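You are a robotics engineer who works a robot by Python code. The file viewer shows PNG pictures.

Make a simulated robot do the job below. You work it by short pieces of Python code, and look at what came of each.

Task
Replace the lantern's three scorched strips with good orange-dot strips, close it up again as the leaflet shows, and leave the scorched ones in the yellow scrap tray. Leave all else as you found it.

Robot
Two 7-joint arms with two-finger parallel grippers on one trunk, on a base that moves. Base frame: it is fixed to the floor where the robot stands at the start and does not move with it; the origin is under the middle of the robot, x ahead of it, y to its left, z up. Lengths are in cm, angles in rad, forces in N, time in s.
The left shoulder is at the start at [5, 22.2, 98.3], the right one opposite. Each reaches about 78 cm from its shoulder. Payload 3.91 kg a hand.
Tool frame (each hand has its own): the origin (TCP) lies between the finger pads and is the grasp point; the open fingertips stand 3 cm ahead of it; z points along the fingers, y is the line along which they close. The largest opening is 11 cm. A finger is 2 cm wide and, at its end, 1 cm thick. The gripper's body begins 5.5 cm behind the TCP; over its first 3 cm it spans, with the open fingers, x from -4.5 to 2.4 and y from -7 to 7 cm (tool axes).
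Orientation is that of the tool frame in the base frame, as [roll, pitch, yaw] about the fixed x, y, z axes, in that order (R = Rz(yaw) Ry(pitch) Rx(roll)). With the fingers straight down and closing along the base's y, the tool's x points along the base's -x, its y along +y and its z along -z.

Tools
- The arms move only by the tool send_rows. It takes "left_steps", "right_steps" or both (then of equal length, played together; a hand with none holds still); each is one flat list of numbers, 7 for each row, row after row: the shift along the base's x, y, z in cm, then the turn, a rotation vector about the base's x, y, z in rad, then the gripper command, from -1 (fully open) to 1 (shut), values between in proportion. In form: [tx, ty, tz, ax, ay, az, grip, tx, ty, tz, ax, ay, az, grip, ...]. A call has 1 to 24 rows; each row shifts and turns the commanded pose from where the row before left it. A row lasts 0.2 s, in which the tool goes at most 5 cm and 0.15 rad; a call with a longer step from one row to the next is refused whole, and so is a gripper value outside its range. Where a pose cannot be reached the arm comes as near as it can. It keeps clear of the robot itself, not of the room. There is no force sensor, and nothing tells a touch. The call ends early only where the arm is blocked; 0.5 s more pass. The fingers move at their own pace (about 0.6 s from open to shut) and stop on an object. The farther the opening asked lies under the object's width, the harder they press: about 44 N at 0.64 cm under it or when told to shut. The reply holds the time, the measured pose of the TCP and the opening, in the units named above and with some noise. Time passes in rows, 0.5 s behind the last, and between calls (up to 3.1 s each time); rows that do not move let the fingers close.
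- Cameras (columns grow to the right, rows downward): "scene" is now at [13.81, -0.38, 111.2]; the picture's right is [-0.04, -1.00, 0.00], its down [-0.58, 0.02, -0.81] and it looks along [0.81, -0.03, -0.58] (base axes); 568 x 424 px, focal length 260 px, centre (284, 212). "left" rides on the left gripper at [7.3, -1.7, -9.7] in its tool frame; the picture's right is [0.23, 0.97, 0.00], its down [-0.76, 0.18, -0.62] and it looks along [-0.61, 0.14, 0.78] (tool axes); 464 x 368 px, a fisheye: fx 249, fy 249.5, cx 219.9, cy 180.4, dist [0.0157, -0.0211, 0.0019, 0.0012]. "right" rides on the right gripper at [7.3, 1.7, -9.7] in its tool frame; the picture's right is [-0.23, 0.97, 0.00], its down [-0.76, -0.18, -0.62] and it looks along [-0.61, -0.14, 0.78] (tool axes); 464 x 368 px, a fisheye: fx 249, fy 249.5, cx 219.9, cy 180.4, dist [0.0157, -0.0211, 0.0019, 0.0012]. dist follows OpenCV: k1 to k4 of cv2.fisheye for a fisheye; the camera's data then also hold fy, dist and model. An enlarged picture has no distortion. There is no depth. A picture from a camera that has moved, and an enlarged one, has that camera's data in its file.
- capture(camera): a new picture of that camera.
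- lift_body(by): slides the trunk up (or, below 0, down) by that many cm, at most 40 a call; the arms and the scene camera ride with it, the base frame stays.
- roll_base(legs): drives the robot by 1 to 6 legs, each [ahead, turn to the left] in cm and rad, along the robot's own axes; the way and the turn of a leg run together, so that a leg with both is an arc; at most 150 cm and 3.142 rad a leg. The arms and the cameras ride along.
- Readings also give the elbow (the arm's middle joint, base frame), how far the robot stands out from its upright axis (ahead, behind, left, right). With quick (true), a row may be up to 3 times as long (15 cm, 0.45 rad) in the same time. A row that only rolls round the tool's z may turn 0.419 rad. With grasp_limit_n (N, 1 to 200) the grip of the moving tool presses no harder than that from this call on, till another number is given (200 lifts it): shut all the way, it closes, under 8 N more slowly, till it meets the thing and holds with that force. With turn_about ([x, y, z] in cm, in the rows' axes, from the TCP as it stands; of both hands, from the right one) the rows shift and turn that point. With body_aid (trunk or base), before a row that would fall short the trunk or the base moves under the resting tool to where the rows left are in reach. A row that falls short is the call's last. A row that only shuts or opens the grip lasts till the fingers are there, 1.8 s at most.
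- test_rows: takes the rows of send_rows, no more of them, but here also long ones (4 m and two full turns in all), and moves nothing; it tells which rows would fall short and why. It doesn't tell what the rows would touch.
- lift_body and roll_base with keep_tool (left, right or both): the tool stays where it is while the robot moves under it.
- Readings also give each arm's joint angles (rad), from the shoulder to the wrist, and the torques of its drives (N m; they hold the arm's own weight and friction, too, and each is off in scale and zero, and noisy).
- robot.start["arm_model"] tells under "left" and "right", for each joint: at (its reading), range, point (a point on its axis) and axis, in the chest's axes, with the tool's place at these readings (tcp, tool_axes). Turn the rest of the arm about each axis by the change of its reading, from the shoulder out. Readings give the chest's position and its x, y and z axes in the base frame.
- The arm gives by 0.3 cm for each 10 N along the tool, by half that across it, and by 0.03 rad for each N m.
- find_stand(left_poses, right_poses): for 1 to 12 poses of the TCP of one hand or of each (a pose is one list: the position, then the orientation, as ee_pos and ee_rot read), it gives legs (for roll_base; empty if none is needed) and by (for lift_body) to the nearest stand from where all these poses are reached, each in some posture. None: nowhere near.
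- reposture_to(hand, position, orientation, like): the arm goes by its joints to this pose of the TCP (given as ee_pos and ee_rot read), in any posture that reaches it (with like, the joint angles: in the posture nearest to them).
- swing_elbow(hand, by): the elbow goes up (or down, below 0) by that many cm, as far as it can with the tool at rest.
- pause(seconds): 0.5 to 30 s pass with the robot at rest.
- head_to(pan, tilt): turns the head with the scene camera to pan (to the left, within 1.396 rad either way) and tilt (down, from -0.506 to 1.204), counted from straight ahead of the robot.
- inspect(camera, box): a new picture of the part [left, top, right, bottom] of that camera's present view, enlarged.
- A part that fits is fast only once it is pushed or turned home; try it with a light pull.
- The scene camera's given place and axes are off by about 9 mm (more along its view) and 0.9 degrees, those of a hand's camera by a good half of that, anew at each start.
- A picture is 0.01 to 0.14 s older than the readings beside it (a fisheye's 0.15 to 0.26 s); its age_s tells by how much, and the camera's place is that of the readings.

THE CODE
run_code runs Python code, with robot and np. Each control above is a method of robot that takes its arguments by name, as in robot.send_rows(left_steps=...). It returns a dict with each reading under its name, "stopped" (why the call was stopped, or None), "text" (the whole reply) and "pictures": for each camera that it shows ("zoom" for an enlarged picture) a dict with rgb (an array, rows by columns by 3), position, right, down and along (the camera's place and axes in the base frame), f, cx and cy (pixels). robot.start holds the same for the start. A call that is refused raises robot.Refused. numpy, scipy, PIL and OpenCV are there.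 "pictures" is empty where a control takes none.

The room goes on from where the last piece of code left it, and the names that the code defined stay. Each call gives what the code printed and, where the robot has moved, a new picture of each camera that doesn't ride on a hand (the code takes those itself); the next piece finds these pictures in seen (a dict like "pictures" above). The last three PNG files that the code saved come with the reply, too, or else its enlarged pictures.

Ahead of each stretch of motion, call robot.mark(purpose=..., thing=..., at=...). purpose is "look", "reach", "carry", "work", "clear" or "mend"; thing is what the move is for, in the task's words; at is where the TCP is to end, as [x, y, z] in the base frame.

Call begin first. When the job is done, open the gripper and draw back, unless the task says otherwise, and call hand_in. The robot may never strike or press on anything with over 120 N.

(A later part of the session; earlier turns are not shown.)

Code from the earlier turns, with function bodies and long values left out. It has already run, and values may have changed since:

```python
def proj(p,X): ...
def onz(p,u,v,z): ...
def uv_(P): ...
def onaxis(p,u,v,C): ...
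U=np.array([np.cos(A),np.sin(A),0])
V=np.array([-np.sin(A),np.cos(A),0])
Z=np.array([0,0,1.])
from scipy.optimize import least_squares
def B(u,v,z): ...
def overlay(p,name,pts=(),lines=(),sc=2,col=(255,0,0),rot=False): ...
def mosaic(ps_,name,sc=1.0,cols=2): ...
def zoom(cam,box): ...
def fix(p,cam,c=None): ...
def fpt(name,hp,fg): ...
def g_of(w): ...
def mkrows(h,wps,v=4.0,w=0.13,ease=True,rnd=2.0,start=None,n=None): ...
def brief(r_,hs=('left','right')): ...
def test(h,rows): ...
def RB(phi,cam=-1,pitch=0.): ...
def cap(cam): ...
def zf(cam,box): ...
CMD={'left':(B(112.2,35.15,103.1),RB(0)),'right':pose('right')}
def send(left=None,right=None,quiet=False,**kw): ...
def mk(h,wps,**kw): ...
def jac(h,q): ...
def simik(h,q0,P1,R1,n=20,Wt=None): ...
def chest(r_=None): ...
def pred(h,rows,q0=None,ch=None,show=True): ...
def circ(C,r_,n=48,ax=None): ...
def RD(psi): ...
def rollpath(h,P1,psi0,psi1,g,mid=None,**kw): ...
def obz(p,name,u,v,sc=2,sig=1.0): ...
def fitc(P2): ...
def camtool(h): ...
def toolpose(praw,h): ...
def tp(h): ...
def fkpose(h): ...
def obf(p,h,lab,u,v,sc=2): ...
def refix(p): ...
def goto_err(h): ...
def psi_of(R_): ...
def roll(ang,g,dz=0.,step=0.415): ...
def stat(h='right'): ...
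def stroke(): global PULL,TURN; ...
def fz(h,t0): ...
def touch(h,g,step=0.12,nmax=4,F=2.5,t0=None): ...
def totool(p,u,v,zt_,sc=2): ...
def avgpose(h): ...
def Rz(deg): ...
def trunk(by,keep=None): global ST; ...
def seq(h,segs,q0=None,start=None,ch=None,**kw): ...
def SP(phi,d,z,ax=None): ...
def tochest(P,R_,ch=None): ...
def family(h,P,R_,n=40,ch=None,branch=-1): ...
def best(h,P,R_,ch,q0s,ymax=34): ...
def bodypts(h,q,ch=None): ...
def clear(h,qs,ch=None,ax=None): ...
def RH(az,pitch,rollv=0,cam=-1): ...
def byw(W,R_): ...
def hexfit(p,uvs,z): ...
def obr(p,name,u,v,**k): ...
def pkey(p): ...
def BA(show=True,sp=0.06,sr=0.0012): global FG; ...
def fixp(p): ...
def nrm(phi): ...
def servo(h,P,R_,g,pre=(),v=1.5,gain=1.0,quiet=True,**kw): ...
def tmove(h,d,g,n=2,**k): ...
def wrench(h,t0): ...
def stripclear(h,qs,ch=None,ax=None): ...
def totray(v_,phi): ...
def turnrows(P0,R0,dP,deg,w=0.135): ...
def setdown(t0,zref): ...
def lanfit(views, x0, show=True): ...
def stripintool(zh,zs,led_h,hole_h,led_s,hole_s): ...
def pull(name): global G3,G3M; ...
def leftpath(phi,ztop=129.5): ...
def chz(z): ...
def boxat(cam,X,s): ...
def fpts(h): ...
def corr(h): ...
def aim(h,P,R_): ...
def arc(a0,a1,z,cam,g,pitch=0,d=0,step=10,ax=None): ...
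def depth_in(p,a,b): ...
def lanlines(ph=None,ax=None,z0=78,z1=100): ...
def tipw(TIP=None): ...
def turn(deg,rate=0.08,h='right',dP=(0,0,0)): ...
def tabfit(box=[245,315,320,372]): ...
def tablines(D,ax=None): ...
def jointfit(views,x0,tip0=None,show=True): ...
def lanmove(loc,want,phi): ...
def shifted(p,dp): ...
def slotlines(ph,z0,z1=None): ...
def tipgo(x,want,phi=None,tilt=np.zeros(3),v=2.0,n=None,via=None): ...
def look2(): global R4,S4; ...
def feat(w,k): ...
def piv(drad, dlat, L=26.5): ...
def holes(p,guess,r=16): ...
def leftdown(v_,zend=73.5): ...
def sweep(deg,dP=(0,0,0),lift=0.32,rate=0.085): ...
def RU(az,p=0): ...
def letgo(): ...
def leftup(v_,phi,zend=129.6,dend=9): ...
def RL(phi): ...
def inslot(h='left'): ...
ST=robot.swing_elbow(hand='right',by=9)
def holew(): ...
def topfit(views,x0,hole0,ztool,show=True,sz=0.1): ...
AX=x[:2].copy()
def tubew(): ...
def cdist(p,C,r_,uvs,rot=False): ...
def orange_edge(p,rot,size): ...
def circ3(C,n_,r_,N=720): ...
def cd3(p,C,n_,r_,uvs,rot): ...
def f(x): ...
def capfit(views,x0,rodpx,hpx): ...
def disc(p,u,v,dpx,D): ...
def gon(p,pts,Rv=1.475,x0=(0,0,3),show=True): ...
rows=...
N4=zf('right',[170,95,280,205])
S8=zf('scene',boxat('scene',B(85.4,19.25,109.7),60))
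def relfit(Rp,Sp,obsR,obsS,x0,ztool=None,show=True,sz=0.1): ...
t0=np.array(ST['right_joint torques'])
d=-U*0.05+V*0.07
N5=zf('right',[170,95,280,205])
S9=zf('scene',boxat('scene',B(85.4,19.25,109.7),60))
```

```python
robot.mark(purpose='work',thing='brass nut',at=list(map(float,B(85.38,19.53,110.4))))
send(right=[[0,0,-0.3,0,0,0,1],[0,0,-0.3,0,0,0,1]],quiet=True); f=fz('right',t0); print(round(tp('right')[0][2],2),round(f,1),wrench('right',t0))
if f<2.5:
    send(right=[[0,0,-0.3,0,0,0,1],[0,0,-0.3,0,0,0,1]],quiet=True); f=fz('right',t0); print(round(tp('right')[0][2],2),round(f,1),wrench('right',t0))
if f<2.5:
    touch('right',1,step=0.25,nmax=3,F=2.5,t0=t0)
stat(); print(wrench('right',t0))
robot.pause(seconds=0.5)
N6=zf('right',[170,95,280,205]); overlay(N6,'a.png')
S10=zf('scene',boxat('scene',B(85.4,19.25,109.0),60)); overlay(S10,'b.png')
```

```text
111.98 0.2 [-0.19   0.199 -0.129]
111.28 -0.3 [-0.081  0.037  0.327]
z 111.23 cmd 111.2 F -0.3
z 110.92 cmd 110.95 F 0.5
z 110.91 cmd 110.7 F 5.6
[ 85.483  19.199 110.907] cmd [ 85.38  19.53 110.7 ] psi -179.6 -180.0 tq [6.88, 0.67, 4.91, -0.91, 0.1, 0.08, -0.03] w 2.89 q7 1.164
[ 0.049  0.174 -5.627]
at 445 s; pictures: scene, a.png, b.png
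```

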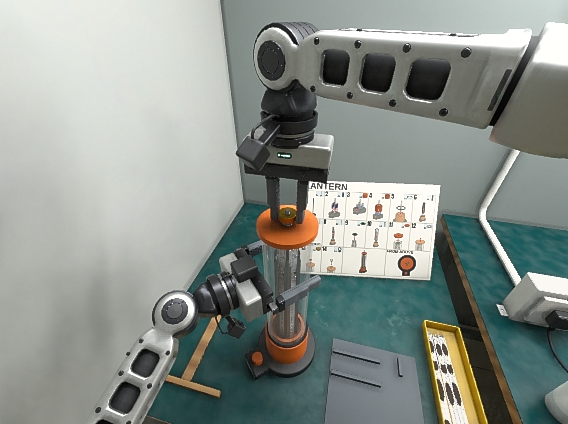

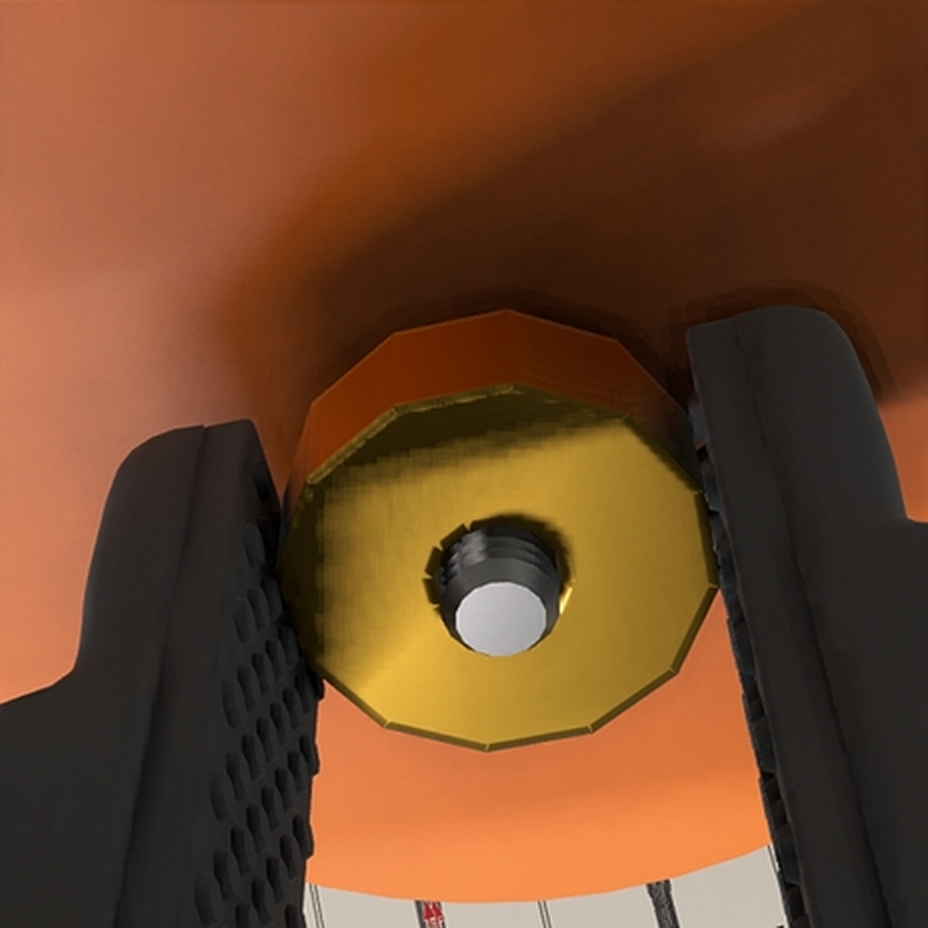

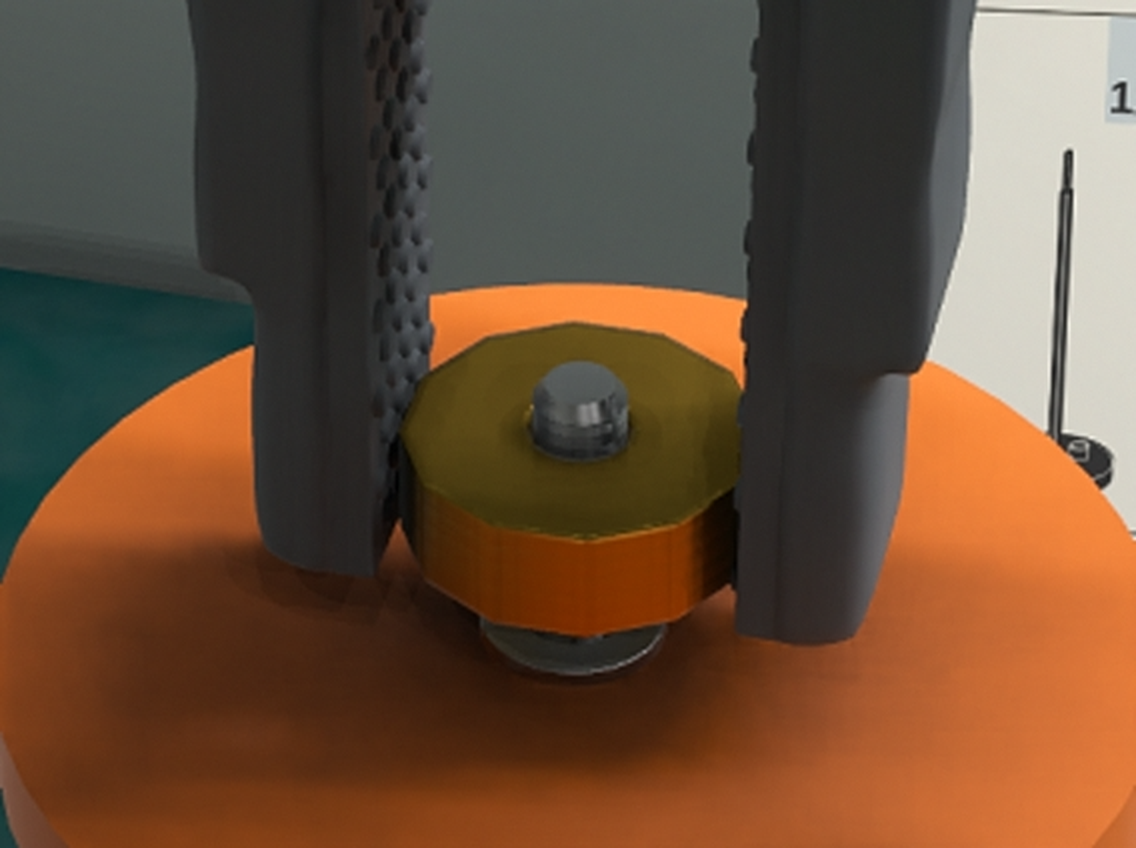

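```python
SB=boxat('scene',B(85.4,19.25,109.0),60)
def nz(p,rod,nut):
    a,_=onaxis(p,rod[0]/2,rod[1]/2,B(AX[0],AX[1],0)); b,_=onaxis(p,nut[0]/2,nut[1]/2,B(AX[0],AX[1],0)); return round(a[2]-b[2],3)
print(nz(S10,(580,383),(579,426)))
send(right=roll(-1.72,1,-0.035),quiet=True)
stat(); print(wrench('right',t0))
robot.pause(seconds=0.5)
N7=zf('right',[170,95,280,205]); overlay(N7,'a.png')
S11=zf('scene',SB); overlay(S11,'b.png')
```

```text
0.44
[ 85.555  19.275 110.837] cmd [ 85.38   19.53  110.665] psi 82.1 81.5 tq [7.06, 1.35, 4.83, -0.58, 0.09, 0.23, 0.01] w 2.89 q7 2.848
[-0.274 -0.715 -5.492]
at 447 s; pictures: scene, a.png, b.png
```

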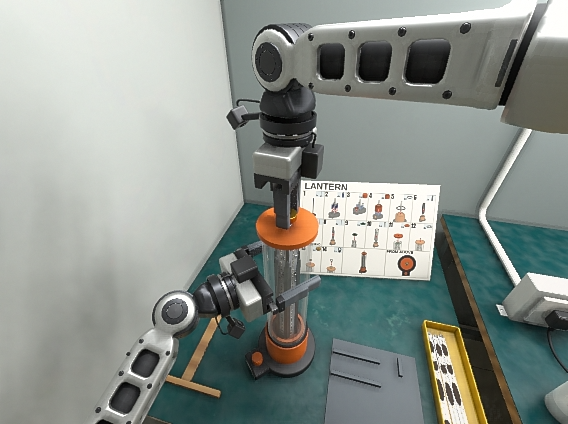

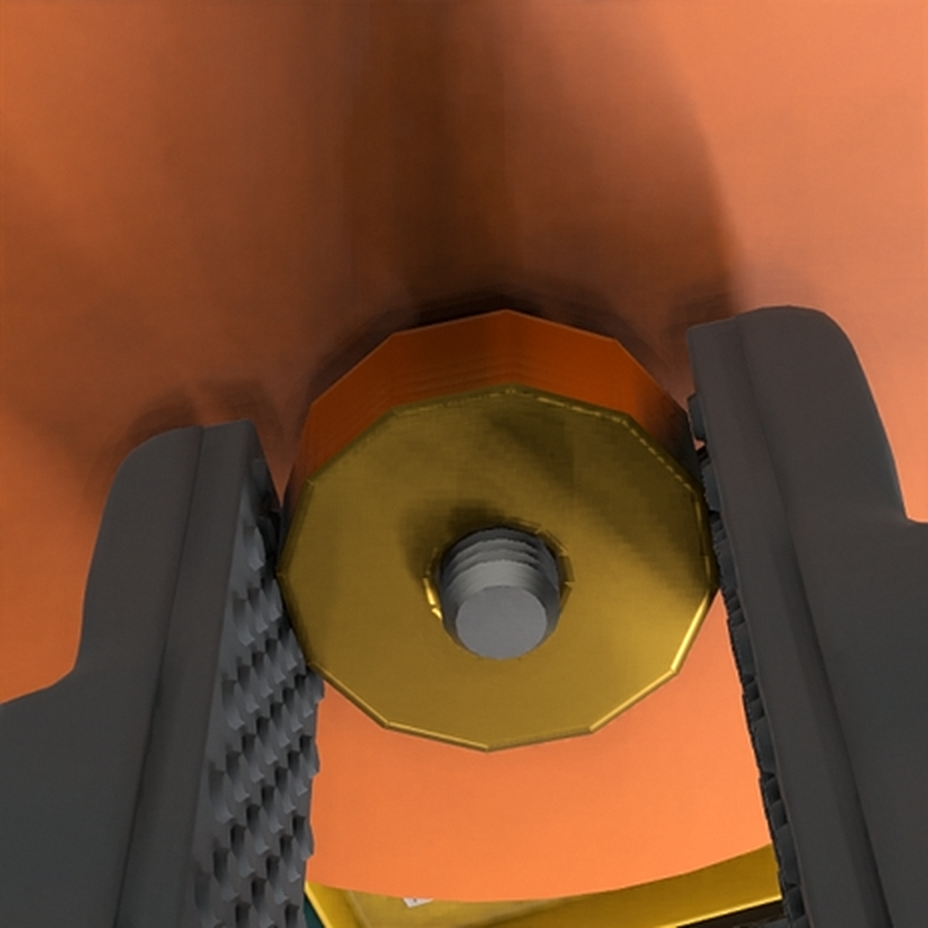

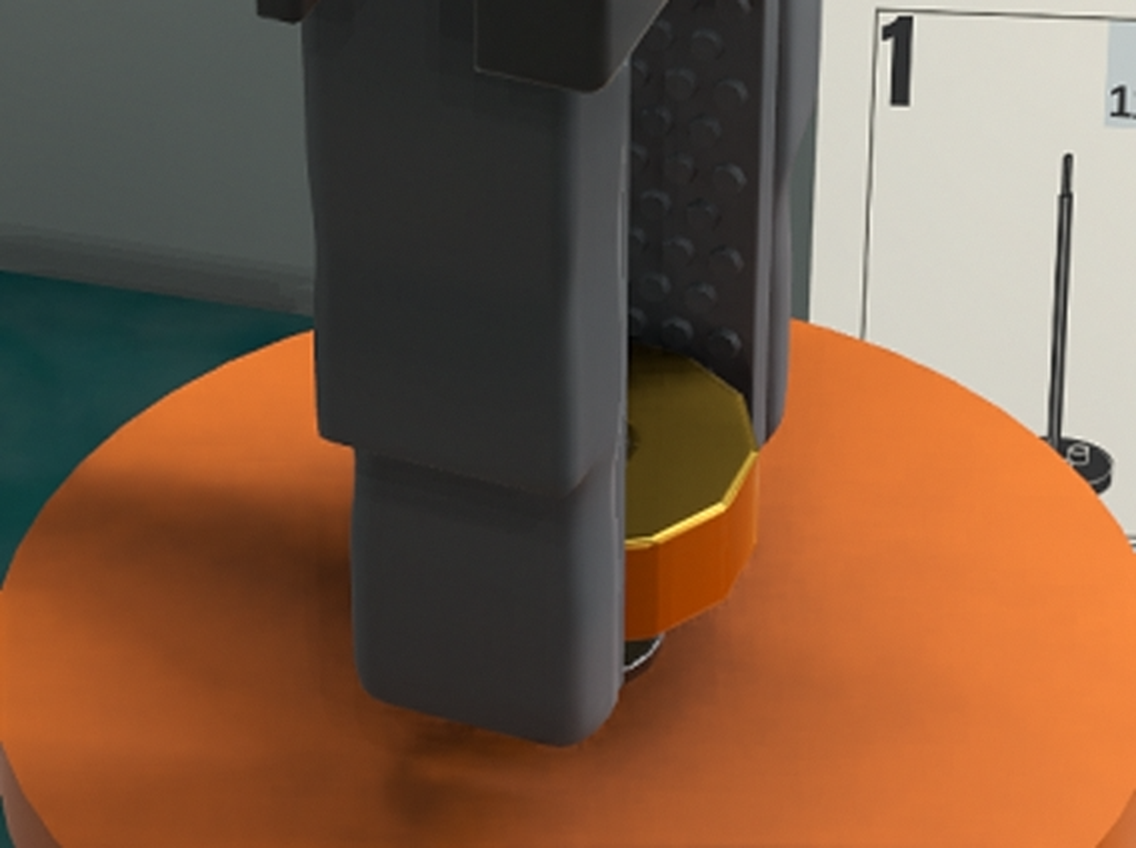

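```python
S330=np.radians(330); g36=g_of(3.7)
def back(dz=0.0):
    send(right=[[0,0,dz,0,0,0,g36],[0,0,0,0,0,0,g36]]+roll(S330,g36)+[[0,0,0,0,0,0,g36],[0,0,0,0,0,0,1]],quiet=True)
send(right=[[0,0,0.1,0,0,0,g36],[0,0,0,0,0,0,g36]]+roll(S330,g36),quiet=True); stat()
robot.pause(seconds=0.5)
N8=zf('right',[170,95,280,205]); overlay(N8,'a.png')
S12=zf('scene',SB); overlay(S12,'b.png')
```

```text
[ 85.443  19.264 110.716] cmd [ 85.38   19.53  110.765] psi 52.0 51.5 tq [8.94, 0.19, 7.22, 0.15, 0.05, 0.08, -0.01] w 3.68 q7 -2.855
at 451 s; pictures: scene, a.png, b.png
```

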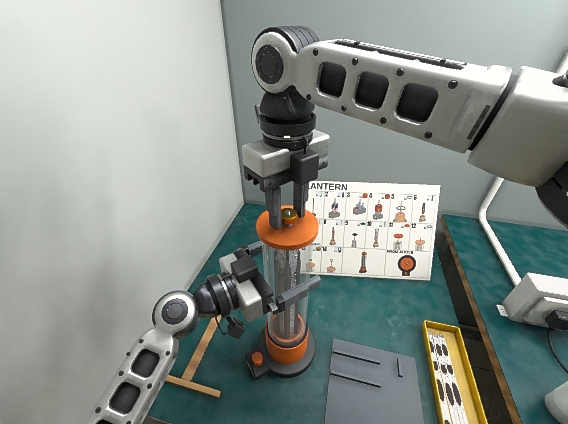

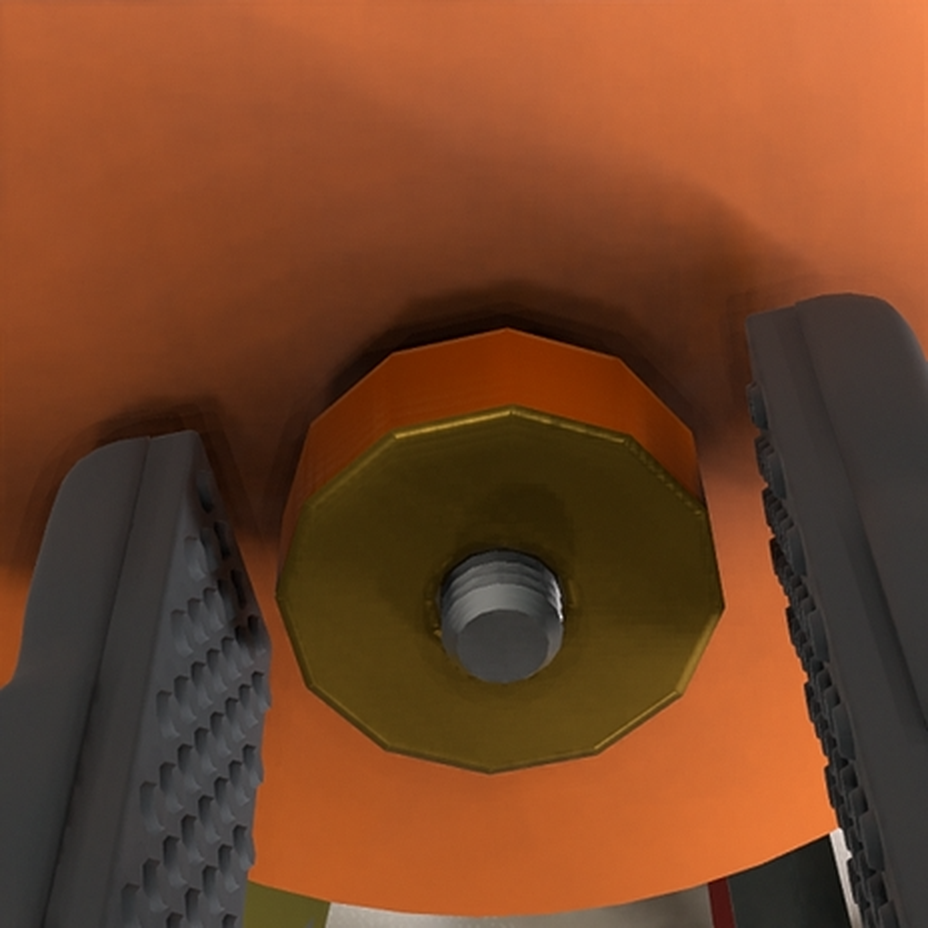

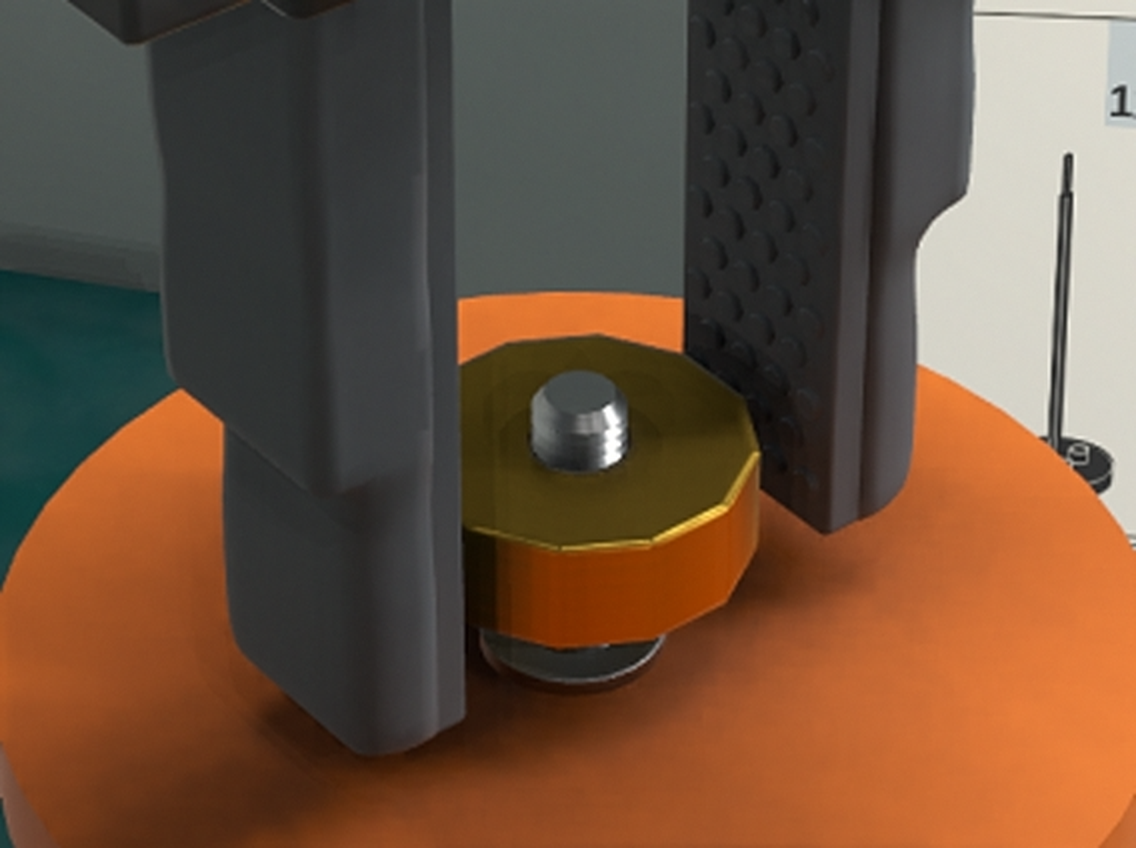

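```python
def tq7(n=6):
    return np.mean([robot.capture(camera='right').get('right_joint torques',ST['right_joint torques'])[6] for _ in range(n)])
print(list(robot.capture(camera='right').keys()))
send(right=[[0,0,0,0,0,0,1]]+roll(-S330,1,-0.115),quiet=True); stat()
robot.pause(seconds=0.5)
N9=zf('right',[170,95,280,205]); overlay(N9,'a.png')
S13=zf('scene',SB); overlay(S13,'b.png')
```

```text
['stopped', 'text', 'taken', 'pictures']
[ 85.627  19.122 110.522] cmd [ 85.38  19.53 110.65] psi 81.5 81.5 tq [8.55, 0.21, 6.83, -1.24, 0.46, 0.45, 0.0] w 2.71 q7 2.857
at 455 s; pictures: scene, a.png, b.png
```

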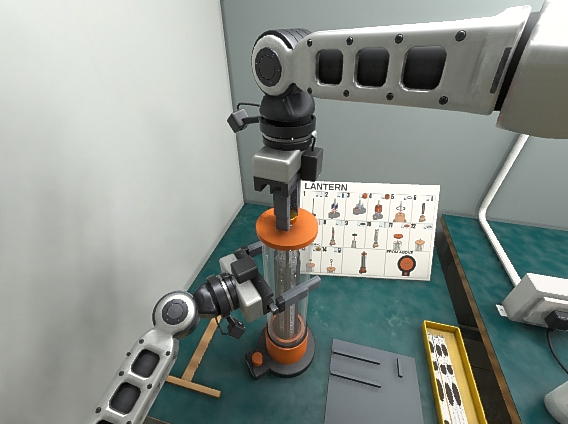

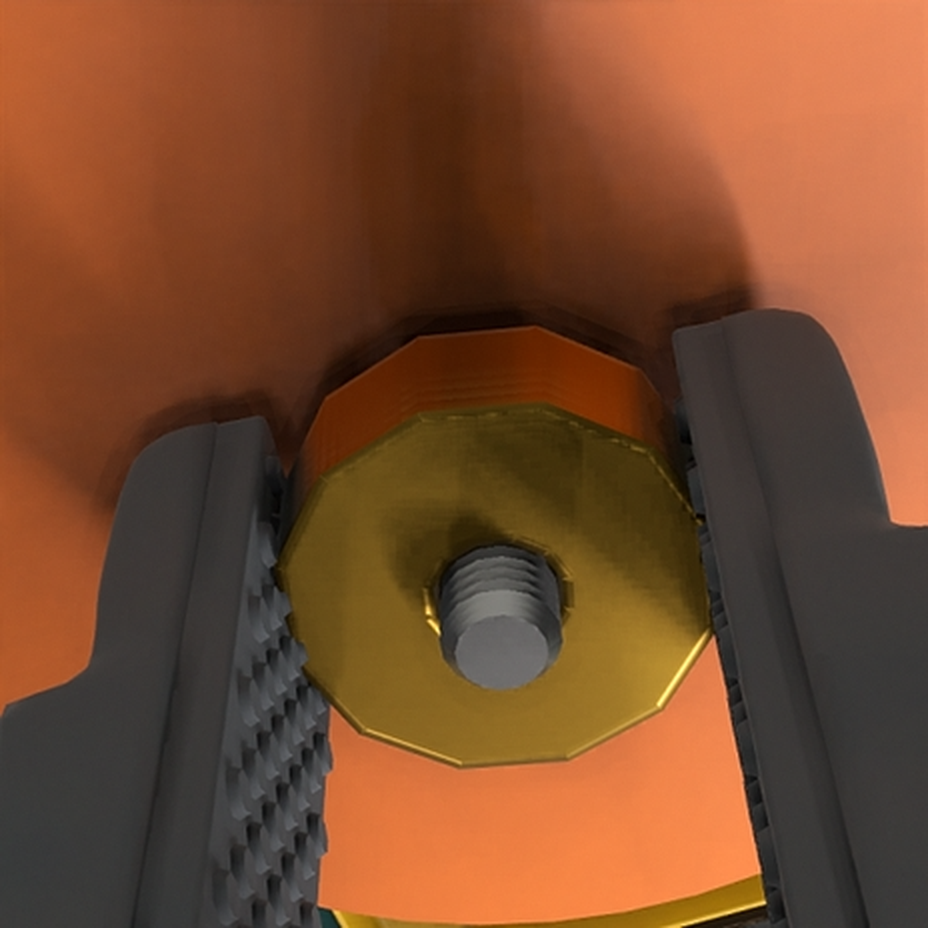

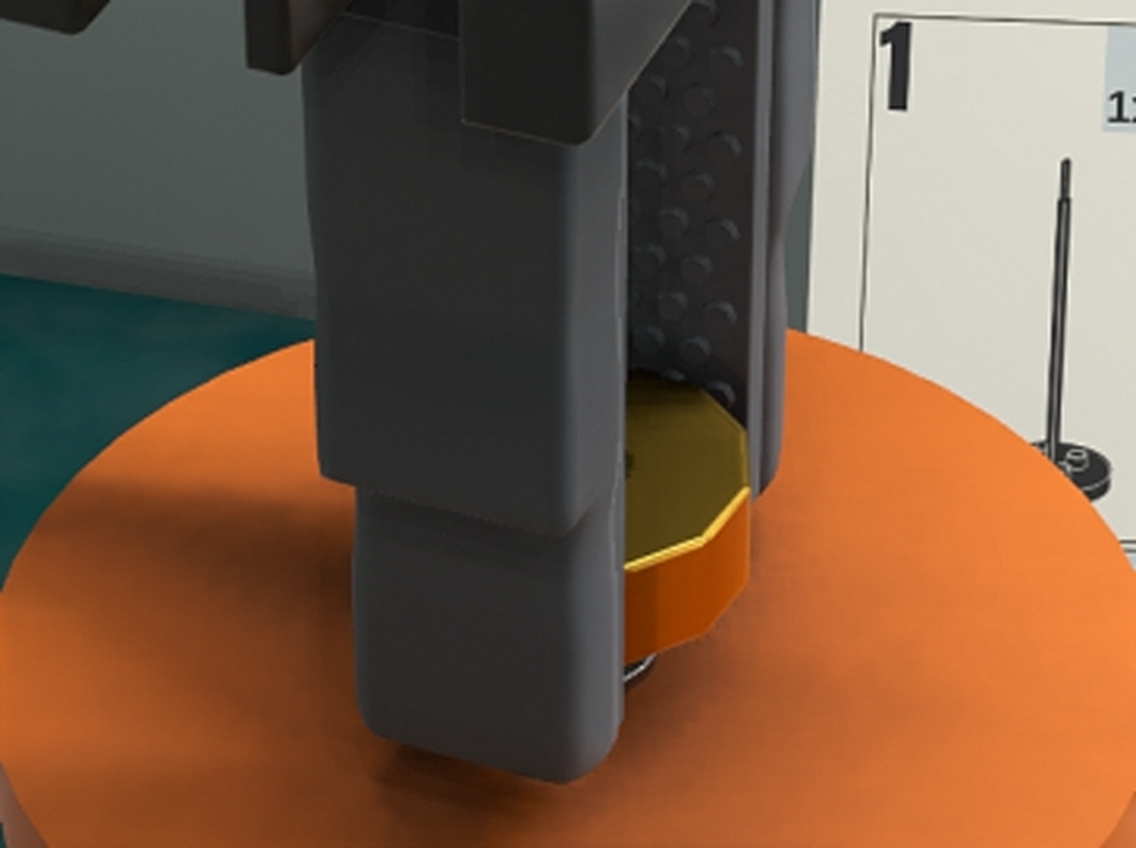

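```python
send(right=[[0,0,0,0,0,0,g36],[0,0,0,0,0,0,g36]]+roll(S330,g36)+[[0,0,0,0,0,0,g36]],quiet=True); stat()
send(right=[[0,0,0,0,0,0,1]]+roll(-S330,1,-0.115),quiet=True); stat()
robot.pause(seconds=0.5)
N10=zf('right',[170,95,280,205]); overlay(N10,'a.png')
```

```text
[ 85.475  19.288 110.511] cmd [ 85.38  19.53 110.65] psi 52.2 51.5 tq [8.52, 0.5, 7.06, -0.39, 0.04, 0.05, -0.03] w 3.72 q7 -2.855
[ 85.526  19.332 110.514] cmd [ 85.38   19.53  110.535] psi 81.8 81.5 tq [8.92, 2.01, 7.14, -1.47, 0.19, 0.11, 0.06] w 2.88 q7 2.855
at 464 s; pictures: scene, a.png
```

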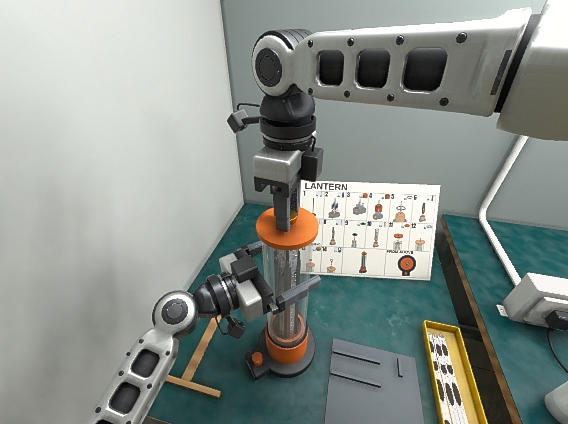

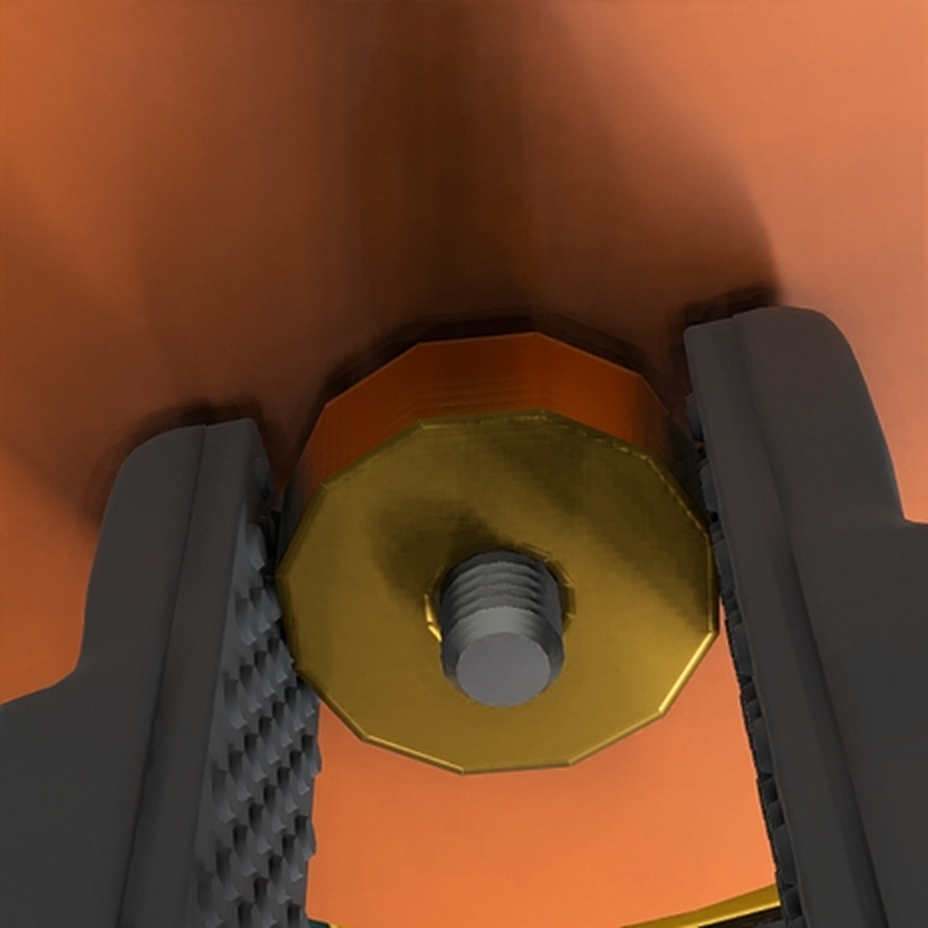

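```python
send(right=[[0,0,0,0,0,0,g36],[0,0,0,0,0,0,g36]]+roll(S330,g36)+[[0,0,0,0,0,0,g36]],quiet=True); stat()
send(right=[[0,0,0,0,0,0,1]]+roll(-S330+0.83,1,-0.1),quiet=True); stat()
if abs(ST['right_joint torques'][6])<0.18:
    send(right=roll(-0.83,1,-0.015),quiet=True); stat()
robot.pause(seconds=0.5)
N11=zf('right',[170,95,280,205]); overlay(N11,'a.png')
L0=cap('left'); overlay(L0,'b.png',lines=[circ(B(85.35,19.25,z_),4.5) for z_ in (97.8,90,85)])
```

```text
[ 85.44   19.42  110.345] cmd [ 85.38   19.53  110.535] psi 52.1 51.5 tq [8.75, 1.33, 7.33, 0.24, 0.0, 0.13, -0.1] w 3.7 q7 -2.852
[ 85.438  19.177 110.243] cmd [ 85.38   19.53  110.435] psi 129.1 129.0 tq [9.39, 1.49, 6.78, -1.42, 0.11, 0.16, -0.06] w 2.9 q7 2.051
[ 85.445  19.206 110.308] cmd [ 85.38  19.53 110.42] psi 81.4 81.5 tq [8.77, 2.04, 6.83, -1.32, 0.12, 0.17, 0.0] w 2.9 q7 2.862
at 473 s; pictures: scene, a.png, b.png
```

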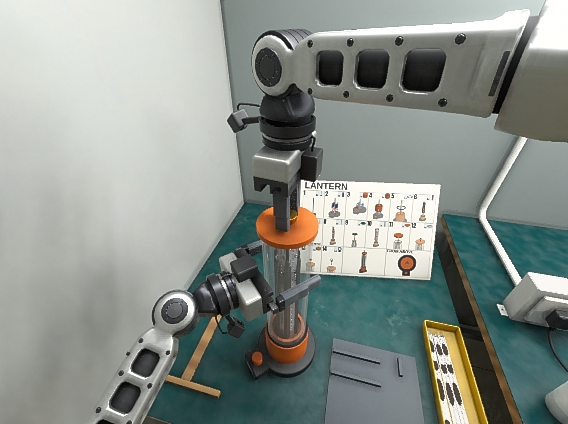

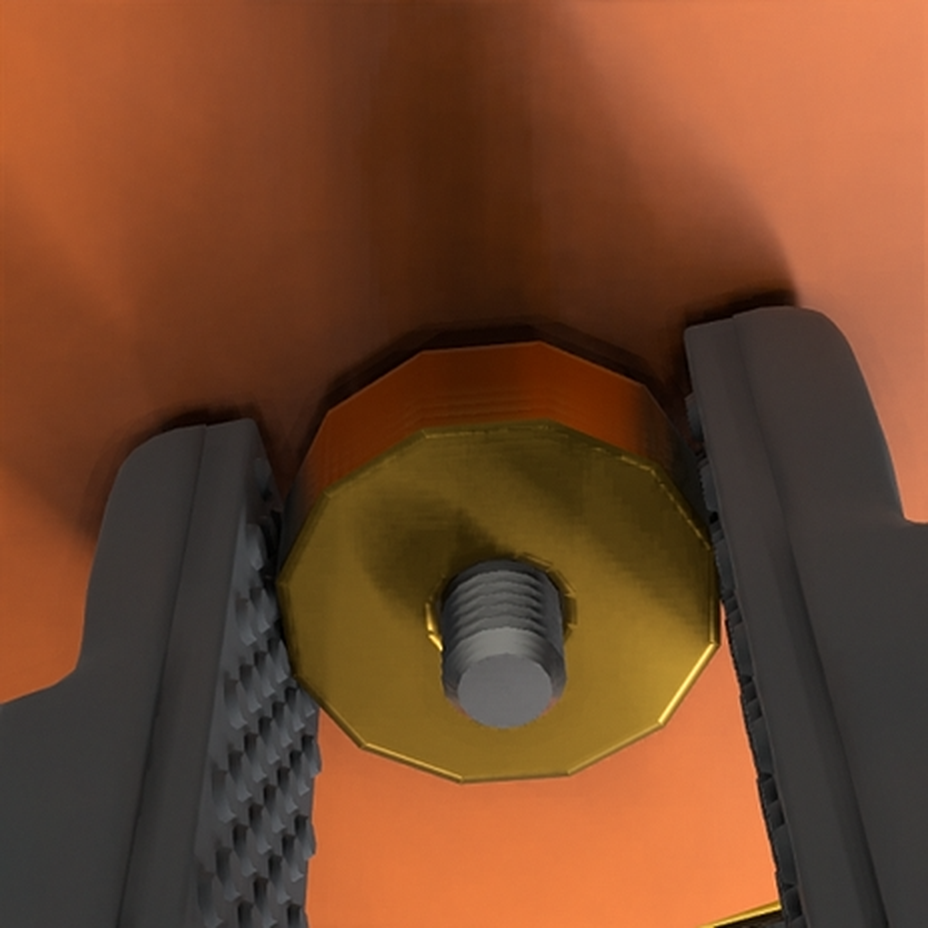

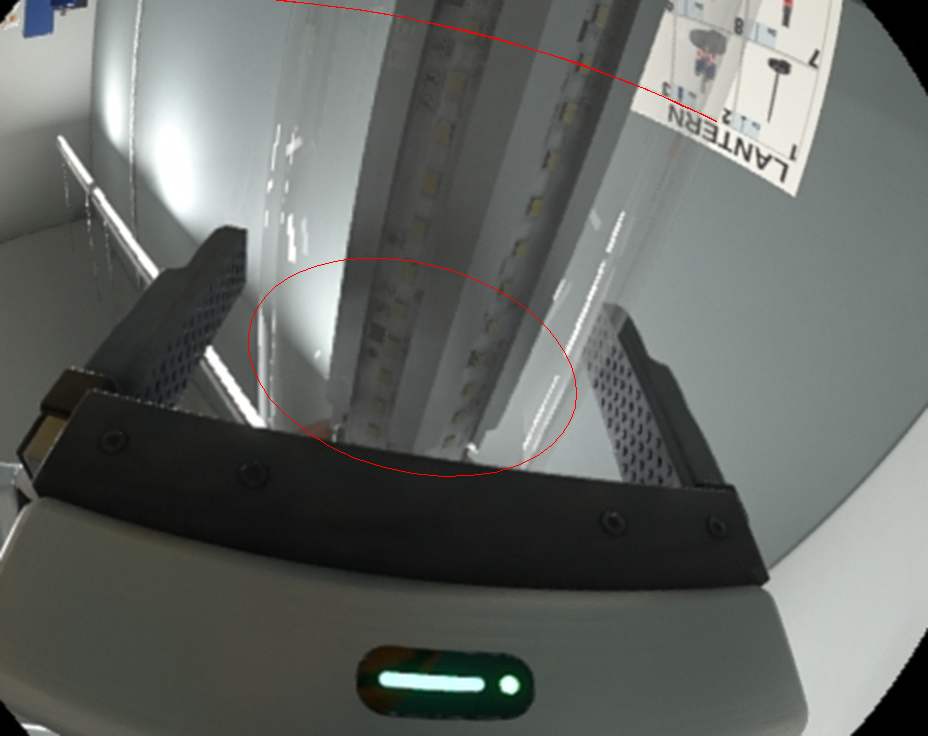

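```python
send(right=[[0,0,0,0,0,0,g36],[0,0,0,0,0,0,g36]]+roll(S330,g36)+[[0,0,0,0,0,0,g36]],quiet=True); stat()
send(right=[[0,0,0,0,0,0,1]]+roll(-1.66,1,-0.03),quiet=True); stat(); tot=1.66
while tot<5.2:
    P_,R_=tp('right'); lag=(psi_of(R_)-psi_of(CMD['right'][1])+180)%360-180
    if ST['right_joint torques'][6]>0.14 or lag>1.5: break
    send(right=roll(-0.6,1,-0.012),quiet=True); tot+=0.6; stat()
print(tot)
robot.pause(seconds=0.5)
N12=zf('right',[170,95,280,205]); overlay(N12,'a.png')
S14=zf('scene',SB); overlay(S14,'b.png')
```

```text
[ 85.49   19.23  110.216] cmd [ 85.38  19.53 110.42] psi 52.1 51.5 tq [8.87, 0.2, 7.81, 0.12, 0.03, -0.06, -0.11] w 3.71 q7 -2.852
[ 85.565  19.306 110.077] cmd [ 85.38  19.53 110.39] psi -43.5 -43.7 tq [9.38, 0.83, 6.69, -0.03, 0.0, -0.08, 0.02] w 2.71 q7 -1.194
[ 85.509  19.302 110.212] cmd [ 85.38   19.53  110.378] psi -77.6 -78.0 tq [9.45, 0.61, 6.94, -0.45, 0.0, -0.04, 0.03] w 2.71 q7 -0.6
[ 85.565  19.288 110.076] cmd [ 85.38   19.53  110.366] psi -112.4 -112.4 tq [9.2, 1.25, 7.52, -0.5, 0.1, 0.1, 0.01] w 2.71 q7 0.009
[ 85.549  19.23  110.03 ] cmd [ 85.38   19.53  110.354] psi -146.4 -146.8 tq [8.88, 1.29, 7.58, -0.29, 0.1, 0.09, 0.05] w 2.71 q7 0.595
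[ 85.483  19.297 110.115] cmd [ 85.38   19.53  110.342] psi 179.0 178.8 tq [9.54, 1.37, 6.75, -1.1, 0.02, 0.03, -0.1] w 2.71 q7 1.196
[ 85.456  19.254 110.22 ] cmd [ 85.38  19.53 110.33] psi 144.9 144.5 tq [9.06, 1.11, 6.75, -1.26, 0.0, -0.14, 0.03] w 2.71 q7 1.785
[ 85.574  19.254 110.045] cmd [ 85.38   19.53  110.318] psi 110.1 110.1 tq [8.83, 1.9, 6.69, -1.05, -0.04, 0.29, 0.05] w 2.71 q7 2.384
5.259999999999999
at 484 s; pictures: scene, a.png, b.png
```

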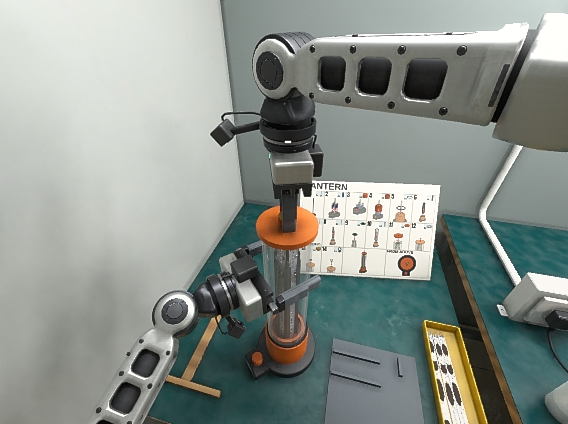

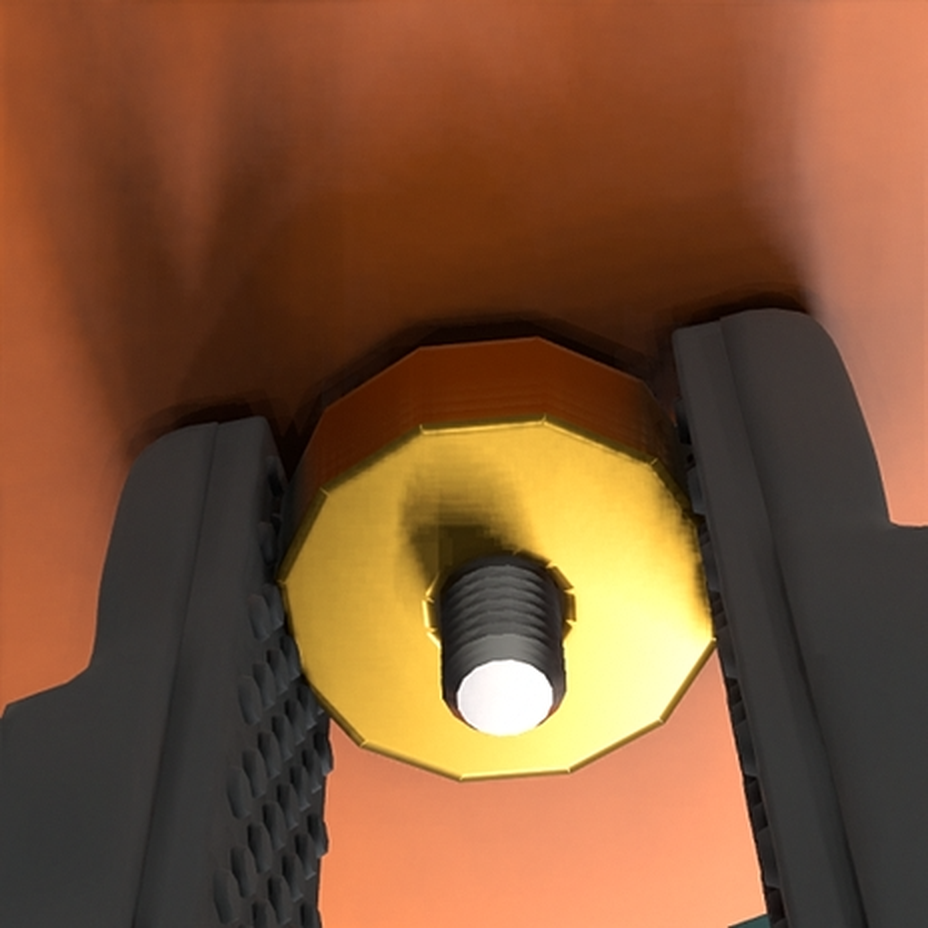

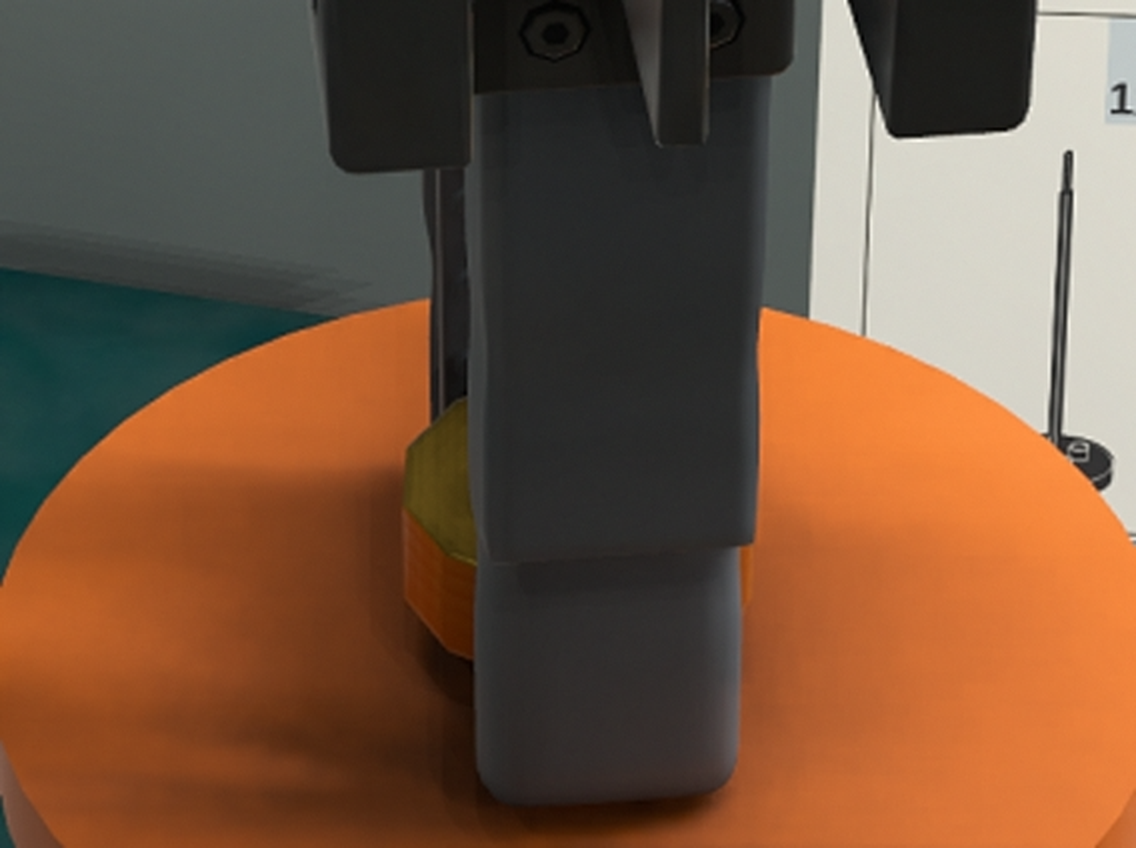

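```python
send(right=roll(-0.53,1,0),quiet=True); stat()
robot.pause(seconds=0.5); r_=robot.pause(seconds=0.5); print(r_['right_joint torques'])
N13=zf('right',[170,95,280,205]); overlay(N13,'a.png')
```

```text
[ 85.581  19.209 110.035] cmd [ 85.38   19.53  110.318] psi 80.0 79.7 tq [9.16, 1.11, 5.97, -1.76, 0.23, 0.05, -0.08] w 2.71 q7 2.897
[8.75, 1.83, 6.68, -1.18, 0.1, 0.04, -0.14]
at 486 s; pictures: scene, a.png
```

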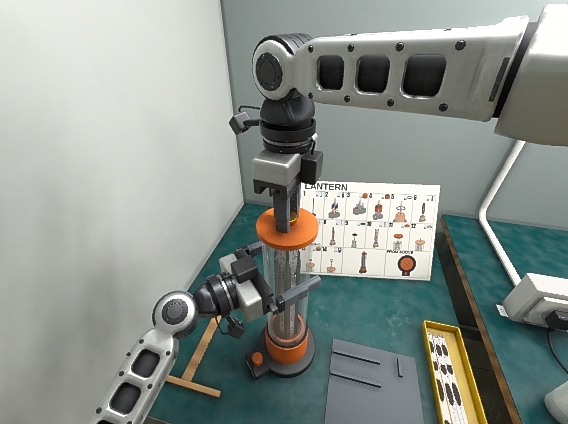

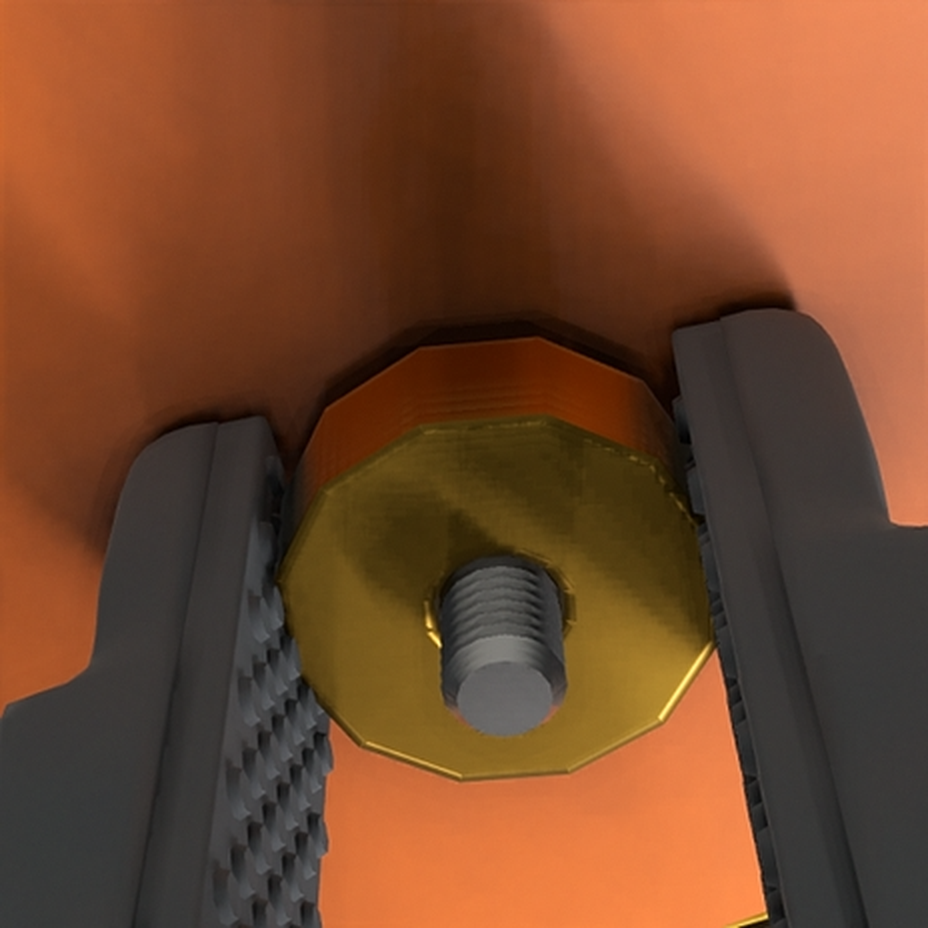

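```python
send(right=[[0,0,0,0,0,0,g36],[0,0,0,0,0,0,g36]]+roll(np.radians(143),g36,0.2)+[[0,0,0,0,0,0,g36]],quiet=True); stat()
robot.pause(seconds=0.5)
N14=zf('right',[170,95,280,205]); overlay(N14,'a.png')
S15=zf('scene',SB); overlay(S15,'b.png')
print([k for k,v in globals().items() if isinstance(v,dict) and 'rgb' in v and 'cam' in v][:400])
```

```text
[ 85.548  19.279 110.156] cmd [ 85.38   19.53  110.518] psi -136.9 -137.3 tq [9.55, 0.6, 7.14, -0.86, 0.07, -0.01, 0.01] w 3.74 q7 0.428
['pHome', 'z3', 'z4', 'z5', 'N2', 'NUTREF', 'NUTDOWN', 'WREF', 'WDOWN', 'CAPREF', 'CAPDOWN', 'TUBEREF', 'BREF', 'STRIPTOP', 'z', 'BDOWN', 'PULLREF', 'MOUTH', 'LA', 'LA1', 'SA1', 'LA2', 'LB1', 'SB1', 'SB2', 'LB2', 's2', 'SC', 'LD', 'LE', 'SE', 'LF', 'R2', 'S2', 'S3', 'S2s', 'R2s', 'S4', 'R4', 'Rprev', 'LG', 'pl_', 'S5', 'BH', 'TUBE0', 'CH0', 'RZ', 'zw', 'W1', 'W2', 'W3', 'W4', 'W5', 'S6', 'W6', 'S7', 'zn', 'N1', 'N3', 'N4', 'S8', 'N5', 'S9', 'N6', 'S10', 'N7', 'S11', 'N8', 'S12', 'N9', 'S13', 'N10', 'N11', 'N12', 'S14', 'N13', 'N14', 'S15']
at 489 s; pictures: scene, a.png, b.png
```

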